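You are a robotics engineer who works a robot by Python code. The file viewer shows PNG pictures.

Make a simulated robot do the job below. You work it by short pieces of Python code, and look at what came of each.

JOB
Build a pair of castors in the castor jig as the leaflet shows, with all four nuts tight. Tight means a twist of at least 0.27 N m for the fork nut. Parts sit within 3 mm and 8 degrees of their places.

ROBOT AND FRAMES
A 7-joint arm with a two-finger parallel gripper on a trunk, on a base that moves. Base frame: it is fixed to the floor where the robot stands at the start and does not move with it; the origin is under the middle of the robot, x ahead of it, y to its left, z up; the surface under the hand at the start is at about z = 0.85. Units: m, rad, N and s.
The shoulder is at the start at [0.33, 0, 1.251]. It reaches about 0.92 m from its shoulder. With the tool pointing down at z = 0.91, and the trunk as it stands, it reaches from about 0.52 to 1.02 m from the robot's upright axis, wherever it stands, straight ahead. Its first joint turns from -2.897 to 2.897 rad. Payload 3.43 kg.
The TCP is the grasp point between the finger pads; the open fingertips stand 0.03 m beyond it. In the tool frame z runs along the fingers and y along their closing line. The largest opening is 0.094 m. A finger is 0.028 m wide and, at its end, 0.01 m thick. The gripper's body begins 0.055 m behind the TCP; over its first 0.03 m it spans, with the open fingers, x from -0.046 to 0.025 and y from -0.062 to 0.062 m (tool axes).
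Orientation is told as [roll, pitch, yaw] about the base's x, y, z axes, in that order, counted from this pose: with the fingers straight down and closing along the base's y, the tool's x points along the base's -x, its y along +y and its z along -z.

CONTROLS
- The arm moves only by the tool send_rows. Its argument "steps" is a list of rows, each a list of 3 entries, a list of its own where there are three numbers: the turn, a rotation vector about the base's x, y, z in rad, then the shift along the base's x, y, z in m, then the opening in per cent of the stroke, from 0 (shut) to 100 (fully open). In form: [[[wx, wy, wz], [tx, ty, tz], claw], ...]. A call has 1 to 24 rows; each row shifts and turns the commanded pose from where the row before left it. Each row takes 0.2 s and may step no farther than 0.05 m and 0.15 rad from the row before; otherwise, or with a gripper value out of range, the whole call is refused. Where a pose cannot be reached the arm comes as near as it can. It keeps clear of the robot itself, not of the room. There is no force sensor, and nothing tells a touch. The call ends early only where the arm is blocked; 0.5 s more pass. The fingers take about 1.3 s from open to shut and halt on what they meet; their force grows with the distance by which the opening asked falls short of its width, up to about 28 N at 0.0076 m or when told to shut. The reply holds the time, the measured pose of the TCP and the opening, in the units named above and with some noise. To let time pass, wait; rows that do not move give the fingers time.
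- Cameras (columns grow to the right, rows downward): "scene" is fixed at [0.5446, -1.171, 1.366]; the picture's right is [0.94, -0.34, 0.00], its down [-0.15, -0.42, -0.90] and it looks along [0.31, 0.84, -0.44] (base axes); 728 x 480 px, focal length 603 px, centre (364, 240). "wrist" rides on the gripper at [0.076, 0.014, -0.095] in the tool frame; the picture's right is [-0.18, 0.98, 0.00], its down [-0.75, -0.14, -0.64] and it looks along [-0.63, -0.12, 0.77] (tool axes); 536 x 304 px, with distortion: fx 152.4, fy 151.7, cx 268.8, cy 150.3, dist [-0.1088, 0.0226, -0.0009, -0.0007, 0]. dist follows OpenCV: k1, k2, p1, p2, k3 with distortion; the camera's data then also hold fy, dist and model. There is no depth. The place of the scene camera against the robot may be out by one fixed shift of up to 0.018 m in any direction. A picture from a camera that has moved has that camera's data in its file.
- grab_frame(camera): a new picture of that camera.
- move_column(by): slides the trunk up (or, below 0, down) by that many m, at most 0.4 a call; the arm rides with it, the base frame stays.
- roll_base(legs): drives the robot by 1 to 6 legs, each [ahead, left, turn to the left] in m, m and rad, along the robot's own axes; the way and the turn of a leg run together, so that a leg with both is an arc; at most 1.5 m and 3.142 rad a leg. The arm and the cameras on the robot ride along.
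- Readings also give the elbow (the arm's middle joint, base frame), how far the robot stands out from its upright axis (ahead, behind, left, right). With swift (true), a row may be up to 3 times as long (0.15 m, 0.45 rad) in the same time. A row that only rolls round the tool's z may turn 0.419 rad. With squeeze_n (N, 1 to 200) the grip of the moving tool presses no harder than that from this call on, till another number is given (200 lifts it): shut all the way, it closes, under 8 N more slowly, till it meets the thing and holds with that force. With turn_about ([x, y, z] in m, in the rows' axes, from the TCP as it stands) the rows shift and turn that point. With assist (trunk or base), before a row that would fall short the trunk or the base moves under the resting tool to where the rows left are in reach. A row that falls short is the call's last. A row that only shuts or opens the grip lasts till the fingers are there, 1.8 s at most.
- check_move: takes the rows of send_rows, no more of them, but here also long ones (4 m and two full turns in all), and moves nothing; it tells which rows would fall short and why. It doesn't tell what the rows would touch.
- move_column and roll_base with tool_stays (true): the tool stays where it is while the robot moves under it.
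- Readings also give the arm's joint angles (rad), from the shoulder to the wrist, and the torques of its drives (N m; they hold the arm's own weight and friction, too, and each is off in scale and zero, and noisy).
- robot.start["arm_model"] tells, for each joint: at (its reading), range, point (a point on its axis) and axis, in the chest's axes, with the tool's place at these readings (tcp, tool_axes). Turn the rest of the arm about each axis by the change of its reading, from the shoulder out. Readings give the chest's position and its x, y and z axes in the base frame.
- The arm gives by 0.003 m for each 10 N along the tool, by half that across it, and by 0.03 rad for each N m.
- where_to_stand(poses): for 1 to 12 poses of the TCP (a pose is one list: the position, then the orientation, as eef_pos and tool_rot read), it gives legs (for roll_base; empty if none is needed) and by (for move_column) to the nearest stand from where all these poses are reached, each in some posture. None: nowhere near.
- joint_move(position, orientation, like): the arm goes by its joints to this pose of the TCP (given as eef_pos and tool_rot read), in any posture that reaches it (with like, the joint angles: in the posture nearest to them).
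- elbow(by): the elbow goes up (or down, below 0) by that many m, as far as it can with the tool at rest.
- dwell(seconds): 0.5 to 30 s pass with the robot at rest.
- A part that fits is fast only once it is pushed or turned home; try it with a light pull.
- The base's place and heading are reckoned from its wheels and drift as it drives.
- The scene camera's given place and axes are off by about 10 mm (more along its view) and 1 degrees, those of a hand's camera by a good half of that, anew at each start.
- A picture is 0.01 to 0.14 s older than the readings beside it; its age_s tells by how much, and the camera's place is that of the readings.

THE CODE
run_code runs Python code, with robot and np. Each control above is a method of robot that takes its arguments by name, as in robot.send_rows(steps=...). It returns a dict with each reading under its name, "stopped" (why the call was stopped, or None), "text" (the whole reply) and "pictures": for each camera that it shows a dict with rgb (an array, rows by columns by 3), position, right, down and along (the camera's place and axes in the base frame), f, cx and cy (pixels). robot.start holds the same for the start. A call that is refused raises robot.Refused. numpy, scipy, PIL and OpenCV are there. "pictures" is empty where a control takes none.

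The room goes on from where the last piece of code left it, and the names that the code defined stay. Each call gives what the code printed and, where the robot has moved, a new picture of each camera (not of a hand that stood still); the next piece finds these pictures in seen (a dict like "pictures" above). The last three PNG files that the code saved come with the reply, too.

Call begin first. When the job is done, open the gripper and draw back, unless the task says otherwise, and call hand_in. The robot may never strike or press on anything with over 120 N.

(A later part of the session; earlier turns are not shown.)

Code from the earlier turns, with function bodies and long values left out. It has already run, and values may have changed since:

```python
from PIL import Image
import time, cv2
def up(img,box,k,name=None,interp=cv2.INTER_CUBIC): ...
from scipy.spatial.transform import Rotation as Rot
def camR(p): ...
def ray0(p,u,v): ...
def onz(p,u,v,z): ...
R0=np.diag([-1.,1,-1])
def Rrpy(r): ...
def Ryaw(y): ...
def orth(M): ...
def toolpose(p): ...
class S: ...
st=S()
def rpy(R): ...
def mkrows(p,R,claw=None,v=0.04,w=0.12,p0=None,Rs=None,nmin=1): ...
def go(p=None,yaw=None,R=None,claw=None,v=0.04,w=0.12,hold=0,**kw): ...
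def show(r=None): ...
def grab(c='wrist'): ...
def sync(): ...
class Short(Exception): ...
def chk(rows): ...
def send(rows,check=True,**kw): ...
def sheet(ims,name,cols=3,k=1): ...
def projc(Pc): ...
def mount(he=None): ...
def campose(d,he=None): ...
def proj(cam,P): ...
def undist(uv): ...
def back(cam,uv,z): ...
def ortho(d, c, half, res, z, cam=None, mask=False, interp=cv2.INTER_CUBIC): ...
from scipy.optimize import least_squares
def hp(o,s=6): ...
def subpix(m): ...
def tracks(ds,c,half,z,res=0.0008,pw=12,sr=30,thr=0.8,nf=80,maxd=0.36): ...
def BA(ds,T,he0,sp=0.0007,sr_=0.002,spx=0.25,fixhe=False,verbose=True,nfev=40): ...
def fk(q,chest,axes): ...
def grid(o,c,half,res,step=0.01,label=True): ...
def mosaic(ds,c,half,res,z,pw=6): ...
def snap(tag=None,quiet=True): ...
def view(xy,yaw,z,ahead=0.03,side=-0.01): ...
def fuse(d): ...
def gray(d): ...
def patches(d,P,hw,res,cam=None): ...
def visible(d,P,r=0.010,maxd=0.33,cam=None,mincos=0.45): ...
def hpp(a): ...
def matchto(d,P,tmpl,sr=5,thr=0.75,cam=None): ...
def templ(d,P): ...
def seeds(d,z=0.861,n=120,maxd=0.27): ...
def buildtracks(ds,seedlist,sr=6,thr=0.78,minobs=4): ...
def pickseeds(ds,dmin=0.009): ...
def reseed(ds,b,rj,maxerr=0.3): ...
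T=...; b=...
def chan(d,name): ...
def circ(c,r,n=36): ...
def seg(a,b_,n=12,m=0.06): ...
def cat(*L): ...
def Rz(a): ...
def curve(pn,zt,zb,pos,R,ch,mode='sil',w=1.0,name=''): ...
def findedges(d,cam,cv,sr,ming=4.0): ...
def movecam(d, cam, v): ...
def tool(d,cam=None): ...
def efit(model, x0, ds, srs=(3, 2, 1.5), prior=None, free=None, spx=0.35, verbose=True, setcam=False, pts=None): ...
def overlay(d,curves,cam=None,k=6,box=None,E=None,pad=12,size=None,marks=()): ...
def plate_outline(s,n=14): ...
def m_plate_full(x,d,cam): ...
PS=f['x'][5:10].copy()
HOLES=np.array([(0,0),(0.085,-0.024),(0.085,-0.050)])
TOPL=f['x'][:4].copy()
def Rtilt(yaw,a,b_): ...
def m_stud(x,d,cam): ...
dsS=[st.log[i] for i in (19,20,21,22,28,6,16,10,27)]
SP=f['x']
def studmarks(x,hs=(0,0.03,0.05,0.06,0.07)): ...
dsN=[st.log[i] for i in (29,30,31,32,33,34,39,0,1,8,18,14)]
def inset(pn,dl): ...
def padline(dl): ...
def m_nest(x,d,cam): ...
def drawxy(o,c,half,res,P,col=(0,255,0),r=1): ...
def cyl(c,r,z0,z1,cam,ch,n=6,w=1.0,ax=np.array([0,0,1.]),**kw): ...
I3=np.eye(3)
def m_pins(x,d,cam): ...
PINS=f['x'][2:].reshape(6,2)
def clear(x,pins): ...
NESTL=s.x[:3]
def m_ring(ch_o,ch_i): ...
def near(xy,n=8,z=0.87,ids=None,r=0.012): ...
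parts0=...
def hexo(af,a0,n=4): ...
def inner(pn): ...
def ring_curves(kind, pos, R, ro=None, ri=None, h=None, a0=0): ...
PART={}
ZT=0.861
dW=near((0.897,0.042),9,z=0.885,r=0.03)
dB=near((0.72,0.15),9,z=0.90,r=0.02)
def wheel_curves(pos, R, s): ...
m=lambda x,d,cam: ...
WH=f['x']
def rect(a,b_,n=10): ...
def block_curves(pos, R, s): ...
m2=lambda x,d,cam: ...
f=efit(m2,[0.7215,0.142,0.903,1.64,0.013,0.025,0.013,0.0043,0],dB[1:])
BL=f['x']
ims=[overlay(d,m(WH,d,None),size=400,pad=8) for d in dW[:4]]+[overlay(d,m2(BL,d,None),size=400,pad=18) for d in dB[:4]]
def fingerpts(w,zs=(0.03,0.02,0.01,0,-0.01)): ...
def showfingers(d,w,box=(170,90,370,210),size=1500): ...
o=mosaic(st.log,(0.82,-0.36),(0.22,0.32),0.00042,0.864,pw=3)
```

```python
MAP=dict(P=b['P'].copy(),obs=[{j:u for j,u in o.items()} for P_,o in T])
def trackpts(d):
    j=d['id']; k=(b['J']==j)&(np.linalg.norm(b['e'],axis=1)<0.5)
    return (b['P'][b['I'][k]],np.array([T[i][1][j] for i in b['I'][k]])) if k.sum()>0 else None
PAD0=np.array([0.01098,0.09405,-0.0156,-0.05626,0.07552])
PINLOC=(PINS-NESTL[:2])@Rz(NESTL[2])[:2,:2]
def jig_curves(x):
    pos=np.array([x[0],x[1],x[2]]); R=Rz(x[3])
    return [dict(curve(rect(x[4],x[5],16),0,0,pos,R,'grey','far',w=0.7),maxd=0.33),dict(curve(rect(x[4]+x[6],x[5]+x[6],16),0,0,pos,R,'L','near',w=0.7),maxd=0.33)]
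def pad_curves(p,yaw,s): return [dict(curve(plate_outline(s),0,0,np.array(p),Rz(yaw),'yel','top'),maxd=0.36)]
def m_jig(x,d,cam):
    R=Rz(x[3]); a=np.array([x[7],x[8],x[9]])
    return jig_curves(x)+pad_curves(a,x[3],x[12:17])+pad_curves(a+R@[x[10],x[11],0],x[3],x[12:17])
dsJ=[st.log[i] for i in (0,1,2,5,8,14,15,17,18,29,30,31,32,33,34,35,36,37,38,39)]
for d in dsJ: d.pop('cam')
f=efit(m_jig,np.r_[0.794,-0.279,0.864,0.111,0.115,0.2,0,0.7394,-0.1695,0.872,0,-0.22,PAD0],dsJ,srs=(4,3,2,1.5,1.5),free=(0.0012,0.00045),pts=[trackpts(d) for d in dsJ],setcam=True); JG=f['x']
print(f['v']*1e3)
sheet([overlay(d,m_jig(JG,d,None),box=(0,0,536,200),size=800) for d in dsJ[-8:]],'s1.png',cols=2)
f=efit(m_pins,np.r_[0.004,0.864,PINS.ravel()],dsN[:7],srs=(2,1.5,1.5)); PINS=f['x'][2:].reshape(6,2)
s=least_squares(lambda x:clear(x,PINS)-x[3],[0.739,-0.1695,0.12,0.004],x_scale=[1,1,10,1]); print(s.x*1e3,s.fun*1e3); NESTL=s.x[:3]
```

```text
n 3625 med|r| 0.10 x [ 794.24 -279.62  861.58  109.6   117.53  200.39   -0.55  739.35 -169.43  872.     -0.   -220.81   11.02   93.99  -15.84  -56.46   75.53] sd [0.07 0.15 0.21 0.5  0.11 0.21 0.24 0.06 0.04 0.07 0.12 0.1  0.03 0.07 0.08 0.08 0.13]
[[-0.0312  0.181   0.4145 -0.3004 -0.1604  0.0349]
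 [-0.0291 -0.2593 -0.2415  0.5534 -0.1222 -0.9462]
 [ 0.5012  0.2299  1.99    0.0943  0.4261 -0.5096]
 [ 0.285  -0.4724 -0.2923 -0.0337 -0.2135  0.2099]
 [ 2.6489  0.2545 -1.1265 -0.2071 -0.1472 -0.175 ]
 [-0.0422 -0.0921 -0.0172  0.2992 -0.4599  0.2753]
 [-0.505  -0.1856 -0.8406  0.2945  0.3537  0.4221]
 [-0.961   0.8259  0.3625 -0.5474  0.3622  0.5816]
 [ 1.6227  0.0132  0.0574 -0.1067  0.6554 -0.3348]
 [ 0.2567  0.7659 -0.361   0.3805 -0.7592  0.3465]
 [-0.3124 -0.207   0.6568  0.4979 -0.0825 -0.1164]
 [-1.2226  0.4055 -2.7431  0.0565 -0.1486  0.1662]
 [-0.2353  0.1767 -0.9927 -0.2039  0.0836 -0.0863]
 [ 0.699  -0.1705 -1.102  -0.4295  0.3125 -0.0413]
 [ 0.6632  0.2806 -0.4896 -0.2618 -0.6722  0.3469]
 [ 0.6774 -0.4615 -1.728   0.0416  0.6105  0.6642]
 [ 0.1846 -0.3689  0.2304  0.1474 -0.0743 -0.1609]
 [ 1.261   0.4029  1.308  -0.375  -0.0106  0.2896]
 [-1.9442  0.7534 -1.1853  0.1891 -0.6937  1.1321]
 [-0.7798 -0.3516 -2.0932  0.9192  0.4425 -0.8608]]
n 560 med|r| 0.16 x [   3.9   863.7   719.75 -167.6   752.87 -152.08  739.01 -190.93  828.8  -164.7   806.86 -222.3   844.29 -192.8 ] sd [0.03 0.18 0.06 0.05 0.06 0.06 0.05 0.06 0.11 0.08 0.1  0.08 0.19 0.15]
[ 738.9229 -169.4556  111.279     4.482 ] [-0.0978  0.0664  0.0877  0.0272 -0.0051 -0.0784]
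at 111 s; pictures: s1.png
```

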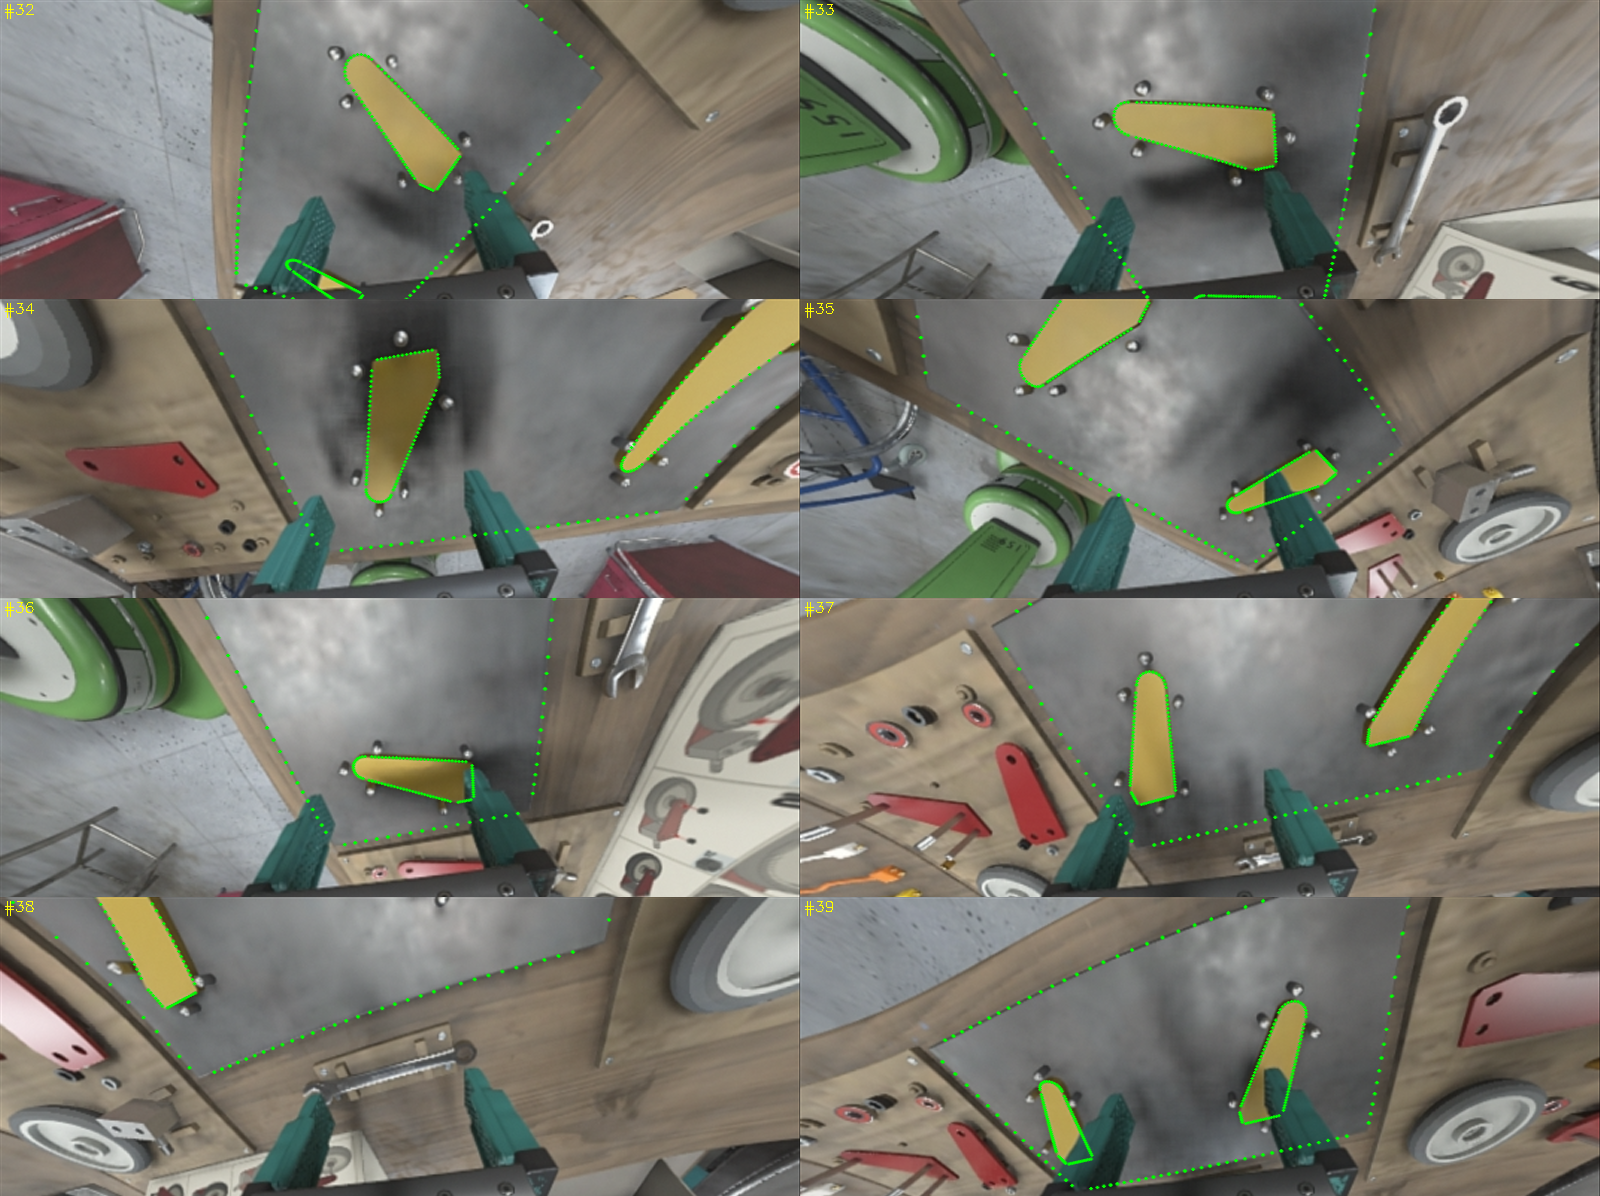

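```python
def toolcam():
    t,R=mount(); return (t,R)
def hullmask(M,pts,cam,grow=2):
    uv=proj(cam,pts); h=cv2.convexHull(np.clip(uv,-2000,2000).astype(np.int32)); cv2.fillPoly(M,[h],0)
    if grow: cv2.polylines(M,[h],True,0,2*grow+1)
def gmask(w,grow=2):
    M=np.ones((304,536),np.uint8)
    cv2.fillPoly(M,[np.array([[110,304],[150,225],[157,192],[200,190],[350,176],[377,168],[377,225],[410,304]])],0)
    for sg in (1,-1):
        hullmask(M,np.array([[x,sg*(w/2+t),z] for x in (-0.014,0.014) for t in (0.0005,0.011) for z in (0.03,0)]),toolcam(),grow)
        hullmask(M,np.array([[x,sg*(w/2+t),z] for x in (-0.015,0.015) for t in (0.0005,0.019) for z in (0.003,-0.055)]),toolcam(),grow)
    return M
STATIC={}
aL=JG[7:10]; aR=aL+Rz(JG[3])@[JG[10],JG[11],0]
STATIC['jig']=jig_curves(JG); STATIC['padL']=pad_curves(aL,JG[3],JG[12:17]); STATIC['padR']=pad_curves(aR,JG[3],JG[12:17])
def plate_curves(pos,R,holes=False):
    cs=[curve(plate_outline(PS),0,0,np.array(pos),R,'red','top')]
    if holes: cs+=[curve(inner(circ(h,0.00405,14)),0,0,np.array(pos),R,'red','top') for h in HOLES]
    return cs
STATIC['topL']=plate_curves(TOPL[:3],Rz(TOPL[3]),True); STATIC['wheelL']=wheel_curves(WH[:3],I3,WH[3:7]); STATIC['blockL']=block_curves(BL[:3],Rz(BL[3]),BL[4:9])
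for k in ('br1','br2','nut1','nut2'): STATIC[k]=ring_curves(k[:-1],PART[k][:3],I3,PART[k][3],PART[k][4],None,PART[k][5])
MAP['off']=np.zeros(len(MAP['P']),bool); MAP['views']=st.log
def mapmatch(d,sr=4):
    cam=campose(d); P=MAP['P']; k=np.where(visible(d,P)&~MAP['off'])[0]
    if not len(k): return None
    tm_=[]
    for i in k:
        js=list(MAP['obs'][i]); v=cam[0]-P[i]
        def cost(j):
            u=campose(st.log[j])[0]-P[i]; return np.linalg.norm(u/np.linalg.norm(u)-v/np.linalg.norm(v))+0.5*abs(np.log(np.linalg.norm(u)/np.linalg.norm(v)))
        j=min(js,key=cost); dj=st.log[j]; tm_.append(templ(dj,back(campose(dj),MAP['obs'][i][j][None],P[i,2]))[0])
    ii,uv,sc=matchto(d,P[k],tm_,sr,0.8)
    return (P[k[ii]],uv) if len(ii) else None
HELD=[]   # hulls (tool frame) of what is held, for masking
def loc(d,quiet=False,srs=(2.5,1.5,1.2)):
    fuse(d); d.pop('cam',None); d['hmask']=gmask(d['read']['gripper_width'],1); d['mask']=gmask(d['read']['gripper_width'])
    for h in HELD: hullmask(d['mask'],h,toolcam())
    pts=mapmatch(d); cs=[c for v in STATIC.values() for c in v]
    f=efit(lambda x,d,cam:cs,[],[d],srs=srs,free=(0.0012,0.0005),pts=[pts],setcam=True,verbose=False)
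    d['pts']=pts; d['P'],d['R']=tool(d); d['sd']=f['sd']; d['off']=d['P']-d['cmd'][0]; d['roff']=Rot.from_matrix(d['R']@d['cmd'][1].T).as_rotvec()
    if not quiet: print('#%d true %s rpy %s | true-cmd %s %s | true-read %s | pts %d n %d med %.2f sd %s w %.4f'%(d['id'],(d['P']*1e3).round(2),(rpy(d['R'])*1e3).round(1),(d['off']*1e3).round(2),(d['roff']*1e3).round(1),((d['P']-d['tp'])*1e3).round(2),0 if pts is None else len(pts[0]),len(f['r'][0]),np.median(np.abs(f['r'][0])) if len(f['r'][0]) else 0,(f['sd'][3:]*1e3).round(2),d['read']['gripper_width']))
    return d
def look(**kw): return loc(snap(),**kw)
go([0.78,-0.05,0.97],0.11); go([0.78,0.03,0.95],hold=2); look()
st.last=robot.dwell(seconds=1); look()
for dd in [(0.0005,0,0),(0.0005,0,0),(0.001,0,0),(-0.0005,0,0),(-0.0005,0,0),(-0.001,0,0),(0,0.0005,0),(0,0.0005,0),(0,-0.0005,0),(0,-0.0005,0),(0,0,-0.001),(0,0,-0.001),(0,0,-0.01),(0,0,-0.01),(0,0,0.001),(0,0,0.001)]:
    go(st.p+dd,hold=1); print(np.array(dd)*1e3,end=' '); look()
```

```text
#40 true [780.04  30.67 949.61] rpy [  0.8   3.2 106.5] | true-cmd [ 0.04  0.67 -0.39] [ 0.4  3.2 -3.5] | true-read [-0.53 -0.42  0.01] | pts 42 n 542 med 0.12 sd [0.06 0.06 0.05] w 0.0940
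#41 true [780.04  30.84 949.88] rpy [  2.5   3.2 107.1] | true-cmd [ 0.04  0.84 -0.12] [ 2.1  3.4 -2.9] | true-read [-0.52 -0.17  0.09] | pts 43 n 549 med 0.13 sd [0.06 0.06 0.05] w 0.0940
[0.5 0.  0. ] #42 true [779.98  30.51 948.91] rpy [  2.3   3.1 107.2] | true-cmd [-0.52  0.51 -1.09] [ 1.9  3.3 -2.8] | true-read [0.56 0.04 0.12] | pts 47 n 551 med 0.14 sd [0.06 0.06 0.05] w 0.0940
[0.5 0.  0. ] #43 true [781.31  30.66 948.03] rpy [  2.7   3.2 107.5] | true-cmd [ 0.31  0.66 -1.97] [ 2.3  3.5 -2.5] | true-read [ 0.6  -0.35 -1.32] | pts 42 n 536 med 0.13 sd [0.06 0.06 0.05] w 0.0940
[1. 0. 0.] #44 true [781.49  30.62 948.67] rpy [  2.6   2.6 107. ] | true-cmd [-0.51  0.62 -1.33] [ 2.3  2.9 -3. ] | true-read [ 1.13  0.61 -0.63] | pts 44 n 542 med 0.12 sd [0.06 0.06 0.05] w 0.0940
[-0.5  0.   0. ] #45 true [781.57  30.72 948.71] rpy [  2.5   3.1 107.1] | true-cmd [ 0.07  0.72 -1.29] [ 2.2  3.4 -2.9] | true-read [ 1.21  0.64 -0.58] | pts 42 n 537 med 0.12 sd [0.06 0.06 0.05] w 0.0940
[-0.5  0.   0. ] #46 true [781.22  30.49 948.72] rpy [  2.7   2.4 106.9] | true-cmd [ 0.22  0.49 -1.28] [ 2.4  2.7 -3.1] | true-read [ 0.82 -0.53  0.16] | pts 43 n 542 med 0.14 sd [0.06 0.06 0.05] w 0.0940
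[-1.  0.  0.] #47 true [779.56  30.7  948.99] rpy [  2.3   3.1 107.3] | true-cmd [-0.44  0.7  -1.01] [ 1.9  3.3 -2.8] | true-read [ 1.2  -0.7  -0.71] | pts 49 n 559 med 0.13 sd [0.06 0.06 0.05] w 0.0940
[0.  0.5 0. ] #48 true [779.15  30.85 949.24] rpy [  2.4   3.1 107. ] | true-cmd [-0.85  0.35 -0.76] [ 2.1  3.3 -3. ] | true-read [ 1.   -0.66 -0.55] | pts 48 n 560 med 0.13 sd [0.06 0.06 0.05] w 0.0940
[0.  0.5 0. ] #49 true [779.34  30.99 948.96] rpy [  2.5   3.2 107.4] | true-cmd [-0.66 -0.01 -1.04] [ 2.1  3.4 -2.6] | true-read [ 0.99 -0.67 -0.53] | pts 47 n 555 med 0.13 sd [0.06 0.06 0.05] w 0.0940
[ 0.  -0.5  0. ] #50 true [779.52  31.06 948.56] rpy [  2.5   3.3 107.3] | true-cmd [-0.48  0.56 -1.44] [ 2.1  3.6 -2.7] | true-read [ 0.15  0.62 -0.56] | pts 44 n 547 med 0.12 sd [0.06 0.06 0.05] w 0.0940
[ 0.  -0.5  0. ] #51 true [779.39  30.13 948.06] rpy [  2.6   3.1 107.2] | true-cmd [-0.61  0.13 -1.94] [ 2.2  3.3 -2.8] | true-read [ 0.61 -0.46  0.4 ] | pts 43 n 539 med 0.12 sd [0.06 0.06 0.05] w 0.0940
[ 0.  0. -1.] #52 true [779.35  30.15 948.06] rpy [  2.4   3.  107.1] | true-cmd [-0.65  0.15 -0.94] [ 2.1  3.2 -2.9] | true-read [ 0.57 -0.54  0.3 ] | pts 42 n 535 med 0.12 sd [0.06 0.06 0.05] w 0.0940
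[ 0.  0. -1.] #53 true [779.48  30.27 947.15] rpy [  2.3   2.8 106.9] | true-cmd [-0.52  0.27 -0.85] [ 2.   3.1 -3.1] | true-read [-0.25 -0.66 -0.16] | pts 47 n 547 med 0.13 sd [0.06 0.06 0.05] w 0.0940
[  0.   0. -10.] #54 true [780.43  30.25 936.56] rpy [  2.    4.2 107.4] | true-cmd [ 0.43  0.25 -1.44] [ 1.5  4.4 -2.6] | true-read [ 0.51 -0.76  0.79] | pts 36 n 485 med 0.12 sd [0.06 0.06 0.05] w 0.0940
[  0.   0. -10.] #55 true [780.33  30.31 926.72] rpy [  2.6   2.3 107. ] | true-cmd [ 0.33  0.31 -1.28] [ 2.4  2.6 -3. ] | true-read [-0.07  0.33 -0.8 ] | pts 34 n 460 med 0.12 sd [0.05 0.05 0.04] w 0.0940
[0. 0. 1.] #56 true [780.36  29.74 926.79] rpy [  2.4   2.4 106.7] | true-cmd [ 0.36 -0.26 -2.21] [ 2.2  2.6 -3.3] | true-read [-0.27 -0.22 -1.11] | pts 37 n 465 med 0.13 sd [0.05 0.05 0.04] w 0.0940
[0. 0. 1.] #57 true [781.11  30.88 927.88] rpy [  2.5   2.6 106.8] | true-cmd [ 1.11  0.88 -2.12] [ 2.2  2.9 -3.2] | true-read [ 0.16 -0.06 -0.64] | pts 36 n 462 med 0.14 sd [0.05 0.06 0.04] w 0.0940
at 124 s; pictures: scene, wrist
```

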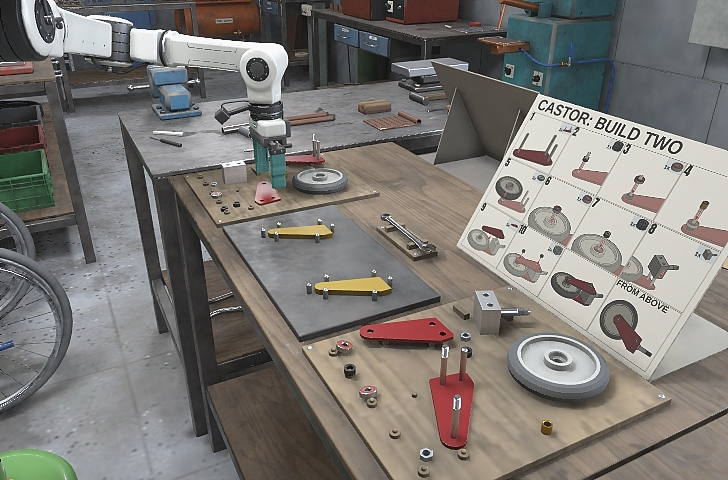

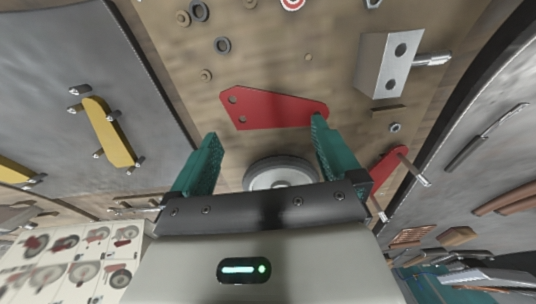

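```python
def pc(w): return float(np.clip(w/0.094*100,0,100))
def servo(P,R,tol=0.0004,rtol=0.004,n=5,ztol=None,quiet=False,v=0.02):
    P=np.array(P,float); ztol=ztol or tol*1.5
    d=st.log[-1]
    if 'P' not in d or np.linalg.norm(d['cmd'][0]-st.p)>1e-9: d=look(quiet=quiet)
    for i in range(n):
        e=P-d['P']; er=Rot.from_matrix(R@d['R'].T).as_rotvec()
        if np.linalg.norm(e[:2])<tol and abs(e[2])<ztol and np.linalg.norm(er)<rtol: break
        g=1.0 if (i==0 or np.linalg.norm(e)>0.002) else 0.7
        go(st.p+g*e,R=Rot.from_rotvec(er*(g if np.linalg.norm(er)>rtol*0.6 else 0)).as_matrix()@st.R,hold=1,v=v); d=look(quiet=quiet)
    e=P-d['P']; print('  servo left',(e*1e3).round(2),(Rot.from_matrix(R@d['R'].T).as_rotvec()*1e3).round(1))
    return d
def claw(w,steps=1,**kw):
    c0=st.claw; c1=pc(w)
    rows=[[[0,0,0],[0,0,0],float(c0+(c1-c0)*(i+1)/steps)] for i in range(steps)]
    r=send(rows,check=False,**kw); return r
def goT(P,R,**kw):
    # go by the last known offset between true and commanded pose
    d=[x for x in st.log if 'off' in x][-1]
    return go(np.array(P)-d['off'],R=Rot.from_rotvec(-d['roff']).as_matrix()@R,**kw)
def wpic(d,name='w.png',box=(150,20,400,200),size=1250,curves=(),marks=()):
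    Image.fromarray(overlay(d,list(curves),box=box,size=size,marks=marks)).save(name)
f=efit(lambda x,d,cam:plate_curves(x[:3],Rz(x[3])),SP[:4],dsS[:5]); SP=f['x']
STATIC['studL']=plate_curves(SP[:3],Rz(SP[3]))
G=SP[:3]+Rz(SP[3])@[0.085,-0.037,0]; print(G)
go([0.78,0.03,1.0]); goT([G[0],G[1],0.985],Ryaw(SP[3]),claw=pc(0.062),hold=2); d=look()
d=servo([G[0],G[1],0.975],Ryaw(SP[3]),tol=0.0007)
wpic(d,curves=STATIC['studL'],marks=studmarks(np.r_[SP,0,0],(0,0.05,0.06)),box=(150,0,400,200))
```

```text
n 436 med|r| 0.20 x [842.27 219.07 875.03 110.25] sd [0.06 0.07 0.11 1.09]
[0.9308 0.1916 0.875 ]
#58 true [927.54 190.28 983.37] rpy [ -3.7   2.2 106.2] | true-cmd [-2.18 -0.48 -3.75] [-1.7  4.6 -7.3] | true-read [0.61 0.57 0.53] | pts 20 n 270 med 0.13 sd [0.13 0.11 0.15] w 0.0620
#59 true [930.83 192.01 976.54] rpy [ -0.4  -0.1 106.9] | true-cmd [-2.17 -0.12 -2.21] [ -2.1   4.5 -10.6] | true-read [ 0.29 -0.    0.16] | pts 24 n 278 med 0.13 sd [0.12 0.1  0.15] w 0.0620
#60 true [931.3  192.32 975.82] rpy [  0.6  -0.3 115.6] | true-cmd [-1.7   0.44 -1.85] [-1.4  4.3 -4.3] | true-read [ 0.31  0.57 -0.12] | pts 19 n 269 med 0.12 sd [0.12 0.1  0.15] w 0.0620
#61 true [931.26 192.31 975.83] rpy [  0.5  -0.3 116. ] | true-cmd [-1.41  0.91 -1.26] [-1.1  4.1 -0.1] | true-read [ 0.32  0.56 -0.12] | pts 20 n 271 med 0.12 sd [0.12 0.1  0.15] w 0.0620
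#62 true [931.15 191.47 975.45] rpy [  0.1  -0.5 107.3] | true-cmd [-1.2   0.53 -1.07] [-1.1  3.7 -4.8] | true-read [ 0.5   0.58 -0.04] | pts 23 n 277 med 0.14 sd [0.12 0.1  0.15] w 0.0620
  servo left [-0.33  0.18 -0.45] [-0.2  0.5  3. ]
at 128 s; pictures: scene, wrist, w.png
```

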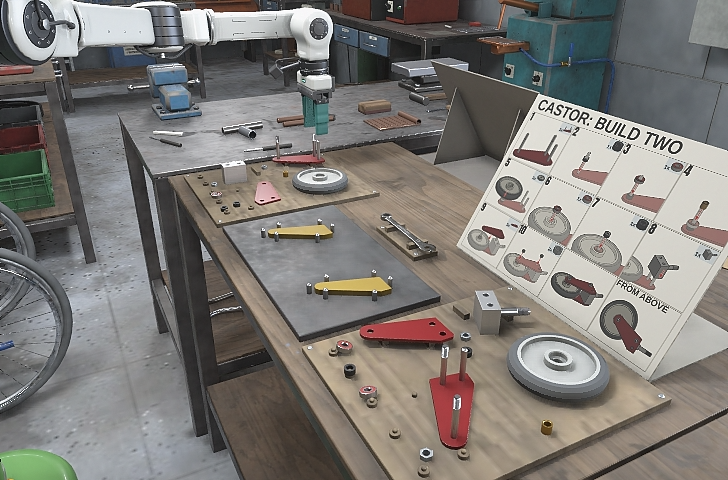

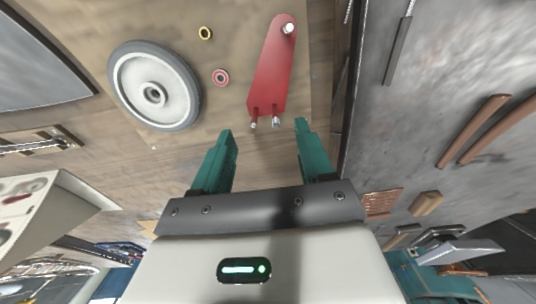

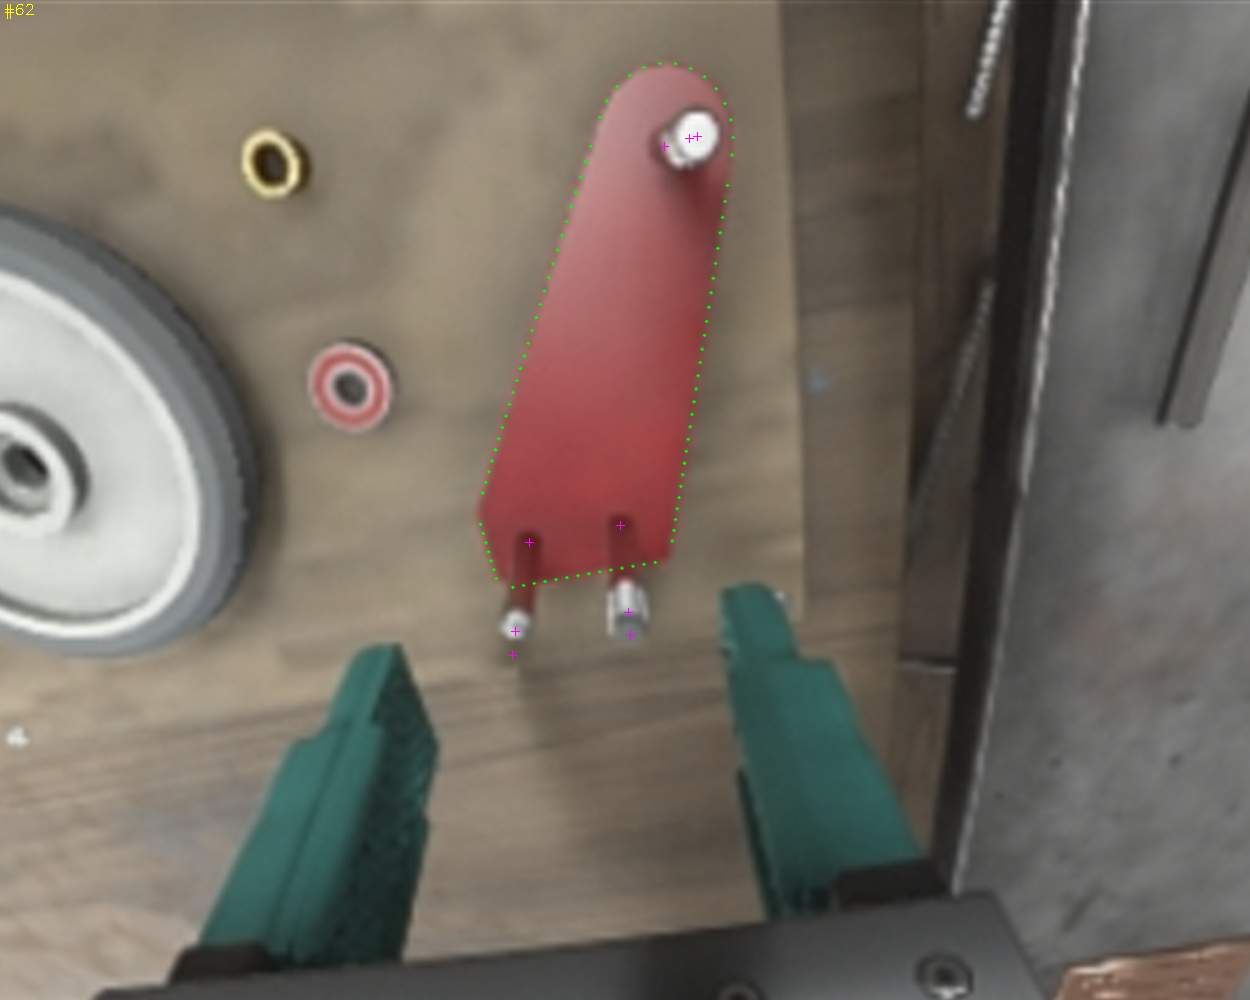

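```python
go(st.p+[0,0,-0.059],v=0.015,hold=1); d=look()
d=servo([G[0],G[1],0.916],Ryaw(SP[3]),tol=0.0007,rtol=0.007,n=3)
claw(0.040,2); r=claw(0.0,1); print(r['gripper_width'])
STATIC.pop('studL'); d=look(); show()
def heldfit(d,curvefn,pos,R,prior=(0.003,)*3+(0.03,)*3,srs=(3,2,1.5),verbose=True):
    # pose in the tool frame; fitted with the camera in the tool frame
    dd=dict(d); dd['cam']=toolcam()
    def m(x,d_,cam): return [dict(c,held=True) for c in curvefn(np.array(pos)+x[:3],Rot.from_rotvec(x[3:]).as_matrix()@R)]
    f=efit(m,np.zeros(6),[dd],srs=srs,prior=prior,verbose=verbose)
    return np.array(pos)+f['x'][:3],Rot.from_rotvec(f['x'][3:]).as_matrix()@R,dd,m(f['x'],dd,None)
hp_,hR=d['R'].T@(SP[:3]-d['P']),d['R'].T@Rz(SP[3])
hp_,hR,dd,cs=heldfit(d,plate_curves,hp_,hR,prior=(0.003,0.003,0.0005,0.003,0.003,0.03))
wpic(dd,curves=cs,box=(150,0,400,200))
```

```text
#63 true [932.08 191.46 916.64] rpy [ -0.6  -0.1 107.7] | true-cmd [-0.28  0.52 -0.87] [-1.9  4.  -4.4] | true-read [ 1.75 -0.21 -0.12] | pts 16 n 255 med 0.18 sd [0.08 0.06 0.12] w 0.0620
#64 true [931.49 191.78 916.7 ] rpy [ -0.5   0.4 107.5] | true-cmd [ 0.39  0.66 -0.17] [-1.8  4.5 -4.6] | true-read [ 0.84 -0.89 -0.39] | pts 17 n 257 med 0.19 sd [0.07 0.06 0.12] w 0.0620
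  servo left [-0.67 -0.14 -0.7 ] [ 0.6 -0.3  2.8]
0.0331
#65 true [930.15 192.46 917.1 ] rpy [  0.8   0.6 107.5] | true-cmd [-0.95  1.34  0.23] [-0.5  4.9 -4.5] | true-read [0.23 0.28 0.14] | pts 17 n 178 med 0.14 sd [0.09 0.08 0.16] w 0.0331
cmd [0.9311 0.1911 0.9169] [ 0.0008 -0.0043  0.1121] | eef [0.9299, 0.1915, 0.9154] [0.0, 0.001, 0.106] w 0.0331
   q [-1.011, 1.335, 1.487, 0.815, -1.342, -1.47, 0.084] tq [0.77, 21.55, -6.98, 2.14, -0.76, 0.03, 0.01] elb [0.6014, 0.156, 1.164] ch [0.3793, -0.129, 1.2452]
n 70 med|r| 0.10 x [  0.41   0.08  -0.66   0.78  -1.39 -12.87] sd [0.09 0.09 0.28 2.94 2.76 1.81]
at 132 s; pictures: scene, wrist, w.png
```

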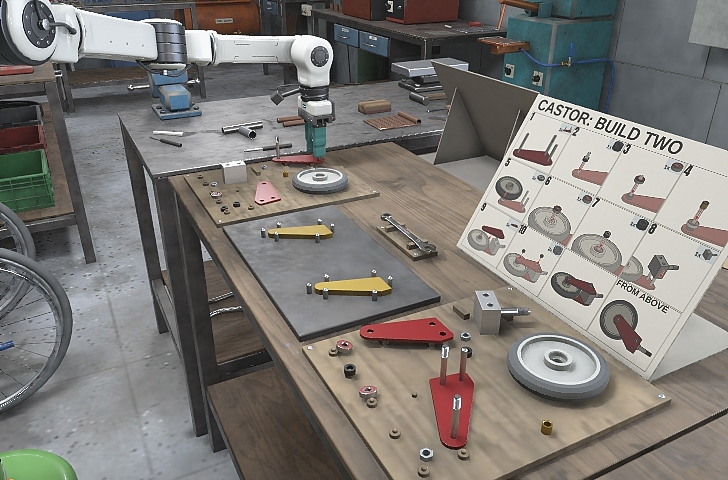

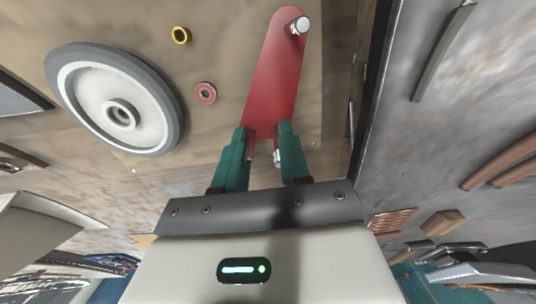

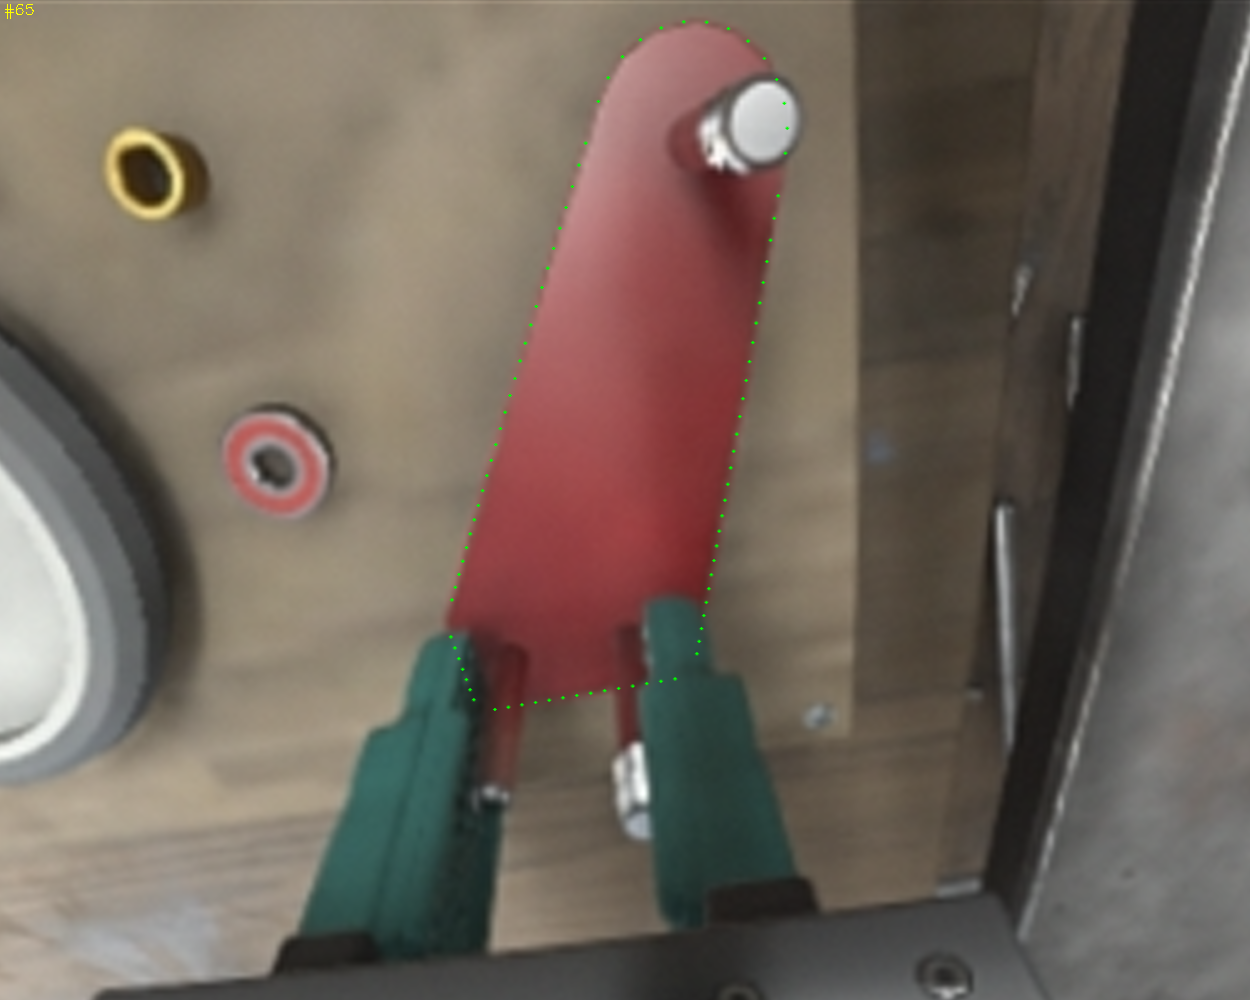

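```python
def studtop_curves(pos,R,h=0.06): return [curve(circ((0,0),0.0033,20),h,h,np.array(pos),R,'L','top')]
def plate_hull(pos,R,h=0.0):
    p,n=plate_outline(PS); return np.r_[np.c_[p,np.full(len(p),h)],np.c_[p,np.full(len(p),-0.004)]]@R.T+pos
def cylhull(c,r,z0,z1,pos,R):
    p,n=circ(c,r,12); return np.r_[np.c_[p,np.full(12,z0)],np.c_[p,np.full(12,z1)]]@R.T+pos
HELD[:]=[plate_hull(hp_,hR)]+[cylhull(h,0.004,0,0.06,hp_,hR) for h in HOLES]
print(hp_*1e3,Rot.from_matrix(R0@hR).as_rotvec()*1e3)
go(st.p+[0,0,0.015],v=0.005,hold=1); d=look()
hp2,hR2,dd,cs=heldfit(d,plate_curves,hp_,hR); print(hp2*1e3,Rot.from_matrix(R0@hR2).as_rotvec()*1e3)
wpic(dd,curves=cs,box=(150,0,400,200)); show()
up(grab('scene')['rgb'],(250,110,370,200),8,'s3.png');
```

```text
[84.9022 35.9388 41.5024] [-1.5817 -1.9902 15.5775]
#66 true [930.54 191.89 930.59] rpy [  0.1  -1.4 107. ] | true-cmd [-0.57  0.77 -1.28] [-1.   2.8 -5.1] | true-read [-0.3   0.19  0.47] | pts 18 n 182 med 0.16 sd [0.1  0.09 0.17] w 0.0331
n 70 med|r| 0.10 x [-0.18 -0.11 -0.98 10.95 16.26 -0.88] sd [ 0.18  0.17  1.02 17.49 15.89  2.1 ]
[84.7239 35.8298 40.5178] [-12.4031  14.3585  16.4789]
cmd [0.9311 0.1911 0.9319] [ 0.0008 -0.0043  0.1121] | eef [0.931, 0.1916, 0.929] [0.0, -0.001, 0.106] w 0.0331
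   q [-1.018, 1.351, 1.477, 0.836, -1.346, -1.492, 0.075] tq [0.66, 22.25, -7.62, 1.75, -0.81, -0.16, 0.04] elb [0.6029, 0.1602, 1.1701] ch [0.3793, -0.129, 1.2452]
at 133 s; pictures: scene, wrist, w.png, s3.png
```

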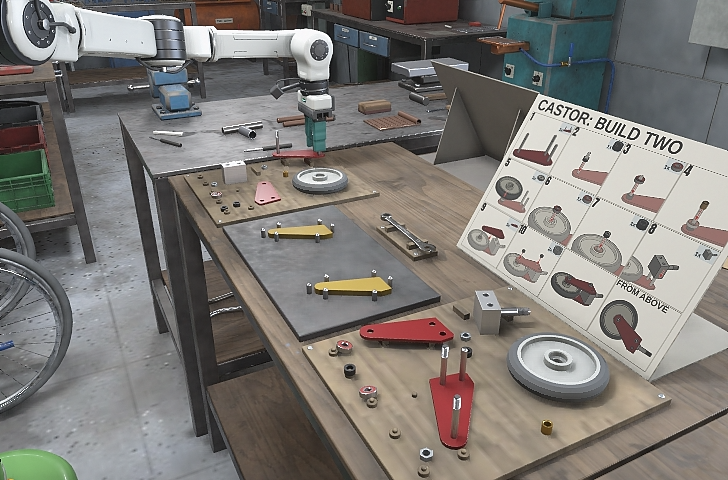

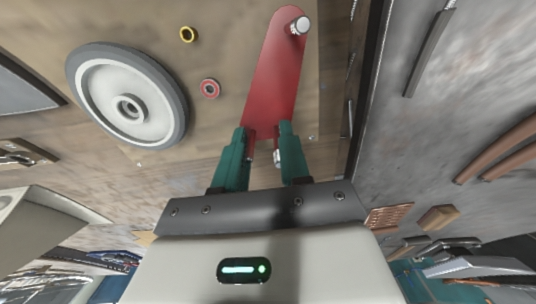

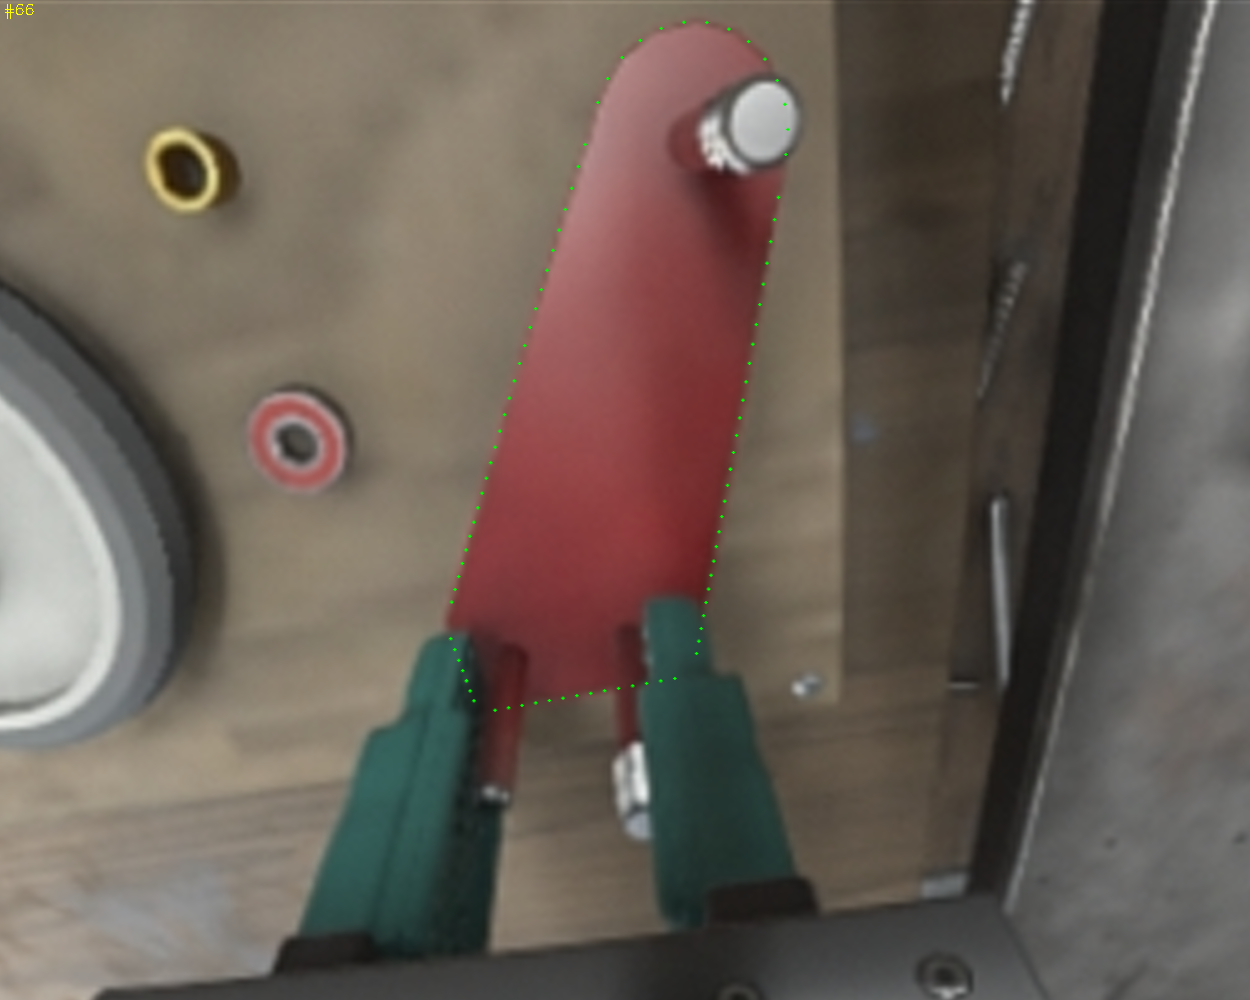

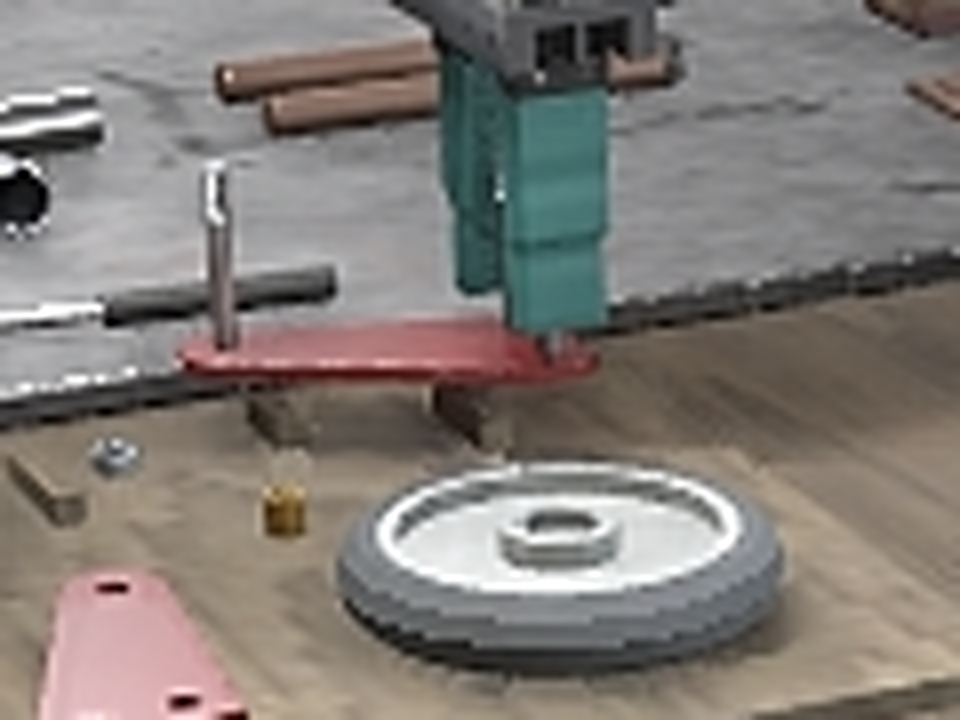

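```python
def loc(d,quiet=False,srs=(2.5,1.5,1.2)):
    fuse(d); d.pop('cam',None); d['hmask']=gmask(d['read']['gripper_width'],1); d['mask']=gmask(d['read']['gripper_width'])
    for h in HELD: hullmask(d['mask'],h,toolcam())
    cam0=campose(d)
    for h in OCC.values():
        if (((h-cam0[0])@cam0[1])[:,2]>0.02).all(): pass
    pts=mapmatch(d); cs=[c for v in STATIC.values() for c in (v(cam0) if callable(v) else v)]
    f=efit(lambda x,d,cam:cs,[],[d],srs=srs,free=(0.0012,0.0005),pts=[pts],setcam=True,verbose=False)
    d['pts']=pts; d['P'],d['R']=tool(d); d['sd']=f['sd']; d['off']=d['P']-d['cmd'][0]; d['roff']=Rot.from_matrix(d['R']@d['cmd'][1].T).as_rotvec(); d['cs']=cs; d['E']=f['EE'][0]
    if not quiet: print('#%d true %s rpy %s | true-cmd %s %s | true-read %s | pts %d n %d med %.2f sd %s w %.4f'%(d['id'],(d['P']*1e3).round(2),(rpy(d['R'])*1e3).round(1),(d['off']*1e3).round(2),(d['roff']*1e3).round(1),((d['P']-d['tp'])*1e3).round(2),0 if pts is None else len(pts[0]),len(f['r'][0]),np.median(np.abs(f['r'][0])) if len(f['r'][0]) else 0,(f['sd'][3:]*1e3).round(2),d['read']['gripper_width']))
    return d
OCC={}
def toolfor(pos,R,hp,hR):
    Rt=R@hR.T; return np.array(pos)-Rt@hp,Rt
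def pin_curves(pins,cam): 
    cs=[]
    for p in pins:
        cs.append(dict(cyl(p,0.0039,0.865,0.874,cam,'D',n=4),maxd=0.25)); cs.append(dict(curve(circ(p,0.0039,12),0.8637,0.8637,0,I3,'D','near'),maxd=0.25))
    return cs
STATIC['pinsL']=lambda cam:pin_curves(PINS,cam)
go(st.p+[0,0,0.045],v=0.015)
Pt,Rt=toolfor([NESTL[0],NESTL[1],0.876],Rz(NESTL[2]),hp_,hR); print(Pt,rpy(Rt))
goT(Pt+[0,0,0.058],Rt,v=0.025); goT(Pt+[0,0,0.025],Rt,v=0.012,hold=1); d=look()
d=servo(Pt+[0,0,0.013],Rt,tol=0.0005,rtol=0.005,n=4)
hp2,hR2,dd,cs=heldfit(d,plate_curves,hp_,hR,prior=(0.003,0.003,0.0005,0.003,0.003,0.03))
Image.fromarray(overlay(d,d['cs'],box=(0,0,536,220),size=1600,E=d['E'])).save('w.png')
```

```text
[ 0.827  -0.1972  0.9173] [0.0016 0.002  0.0957]
#67 true [ 827.08 -195.79  942.88] rpy [ 1.  -3.3 98.7] | true-cmd [-0.45  2.16 -0.68] [-1.  -2.5 -2.1] | true-read [ 1.04  0.22 -0.29] | pts 32 n 408 med 0.14 sd [0.07 0.09 0.04] w 0.0331
#68 true [ 827.28 -198.28  931.31] rpy [ 4.4  4.5 91.4] | true-cmd [-0.13  1.06  0.36] [ 1.5  0.2 -6.3] | true-read [-0.25  0.04  0.52] | pts 30 n 392 med 0.15 sd [0.07 0.08 0.04] w 0.0331
#69 true [ 827.48 -198.46  929.62] rpy [ 4.4  4.4 90.3] | true-cmd [ 0.29  0.1  -0.61] [  3.3   2.  -10.5] | true-read [ 0.71 -0.4  -0.29] | pts 30 n 385 med 0.14 sd [0.06 0.08 0.04] w 0.0331
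#70 true [ 826.78 -197.59  929.31] rpy [-4.3  6.1 99.4] | true-cmd [-0.04  0.06 -1.38] [-3.7  4.7 -5.2] | true-read [-0.35 -0.21  0.22] | pts 28 n 387 med 0.15 sd [0.06 0.08 0.04] w 0.0331
#71 true [ 826.43 -196.65  929.67] rpy [ 2.9  1.9 98.9] | true-cmd [-0.52  0.71 -1.7 ] [-0.5  3.7 -3. ] | true-read [ 0.34 -0.28 -0.49] | pts 29 n 381 med 0.15 sd [0.06 0.08 0.04] w 0.0331
  servo left [ 0.53 -0.52  0.61] [-1.3 -0.1 -3.2]
n 69 med|r| 0.12 x [ 0.21  0.16 -0.18 -0.09  0.18  0.53] sd [0.12 0.11 0.29 2.96 2.78 2.03]
at 142 s; pictures: scene, wrist, w.png
```

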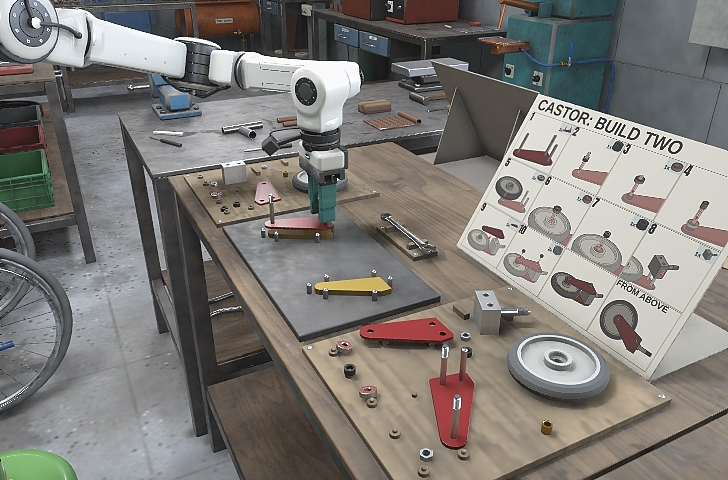

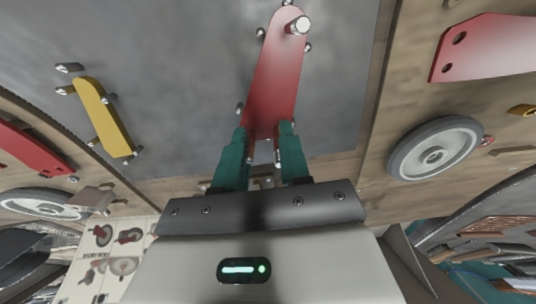

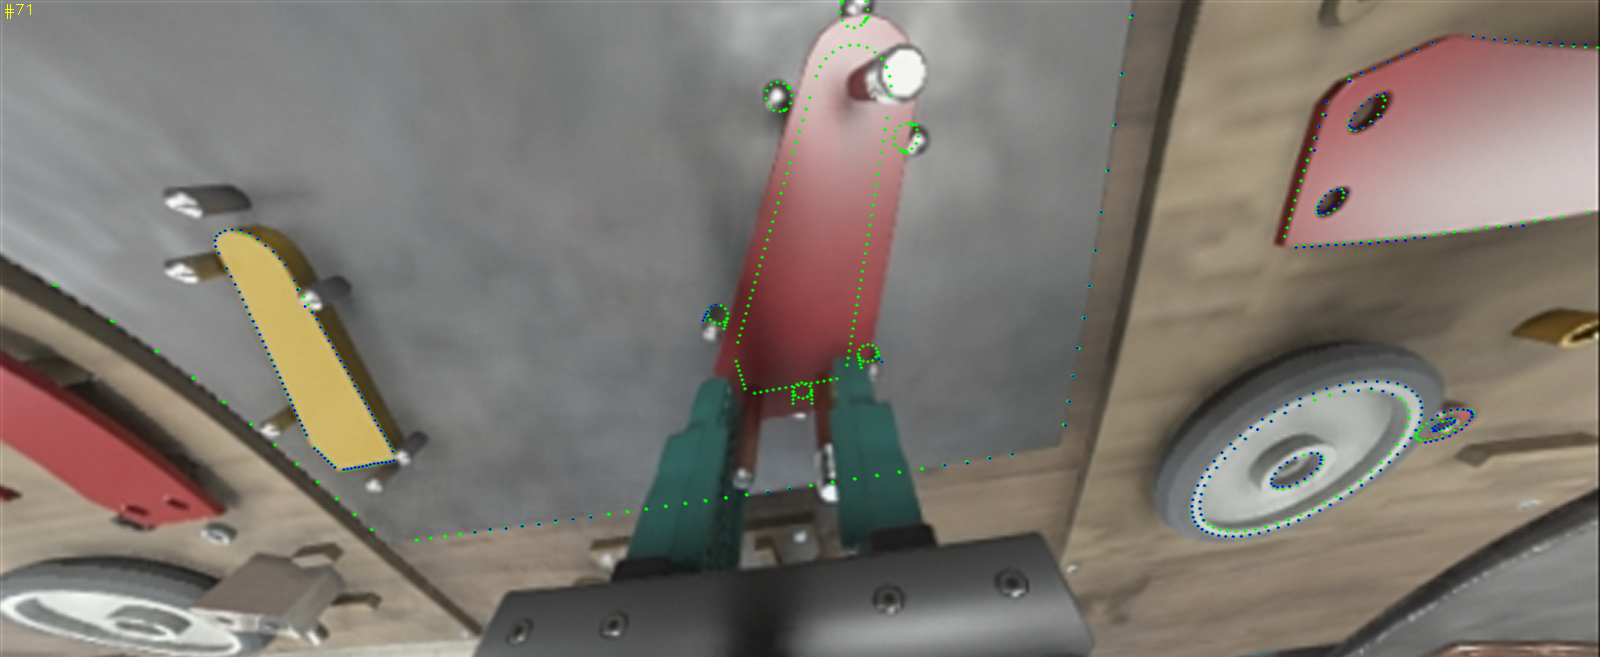

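```python
STATIC.pop('padL')
def tq(r=None): return np.array((r or st.last)['joint torques'])
go(st.p+[0.0003,-0.0003,-0.005],v=0.003,hold=1); d=look(); print(tq())
e=Pt-d['P']; go(st.p+[0.5*e[0],0.5*e[1],-0.004],v=0.002,hold=1); d=look(); print(tq())
e=Pt-d['P']; print(e*1e3); go(st.p+[0.3*e[0],0.3*e[1],e[2]-0.0008],v=0.002,hold=1); d=look(); print(tq())
hp2,hR2,dd,cs=heldfit(d,plate_curves,hp_,hR,prior=(0.003,0.003,0.0005,0.003,0.003,0.03))
print('plate at',(d['P']+d['R']@hp2)*1e3,Rot.from_matrix(d['R']@hR2).as_rotvec()*1e3)
wpic(d,box=(150,0,400,200))
up(grab('scene')['rgb'],(245,175,365,265),8,'s3.png');
```

```text
#72 true [ 827.29 -196.54  925.4 ] rpy [ 3.1  2.2 99.1] | true-cmd [ 0.04  1.13 -0.96] [-0.3  4.  -2.8] | true-read [0.48 0.11 0.82] | pts 28 n 376 med 0.15 sd [0.06 0.08 0.04] w 0.0331
[ 0.41 15.58 -8.86  2.86 -0.78  0.02  0.03]
#73 true [ 827.06 -197.64  920.69] rpy [ 2.6  1.3 99.2] | true-cmd [-0.03  0.34 -1.68] [-0.7  3.1 -2.8] | true-read [ 0.01 -0.84  0.59] | pts 29 n 375 med 0.15 sd [0.06 0.07 0.04] w 0.0331
[ 1.41 15.66 -8.78  3.46 -1.02  0.08 -0.04]
[-0.0978  0.4639 -3.4169]
#74 true [ 826.68 -197.43  918.53] rpy [ 0.2  0.8 98.3] | true-cmd [-0.38  0.41  0.38] [-3.   2.3 -3.7] | true-read [-0.59  0.15 -0.85] | pts 29 n 371 med 0.17 sd [0.05 0.08 0.03] w 0.0331
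[ 0.92 13.88 -7.2   1.68 -0.42  0.08  0.08]
n 70 med|r| 0.11 x [ 0.16  0.19 -0.21 -0.07  0.04  1.11] sd [0.11 0.1  0.28 2.95 2.77 1.95]
plate at [ 738.4506 -169.8181  877.3199] [ -1.2529  -1.2382 112.7377]
at 144 s; pictures: scene, wrist, w.png, s3.png
```

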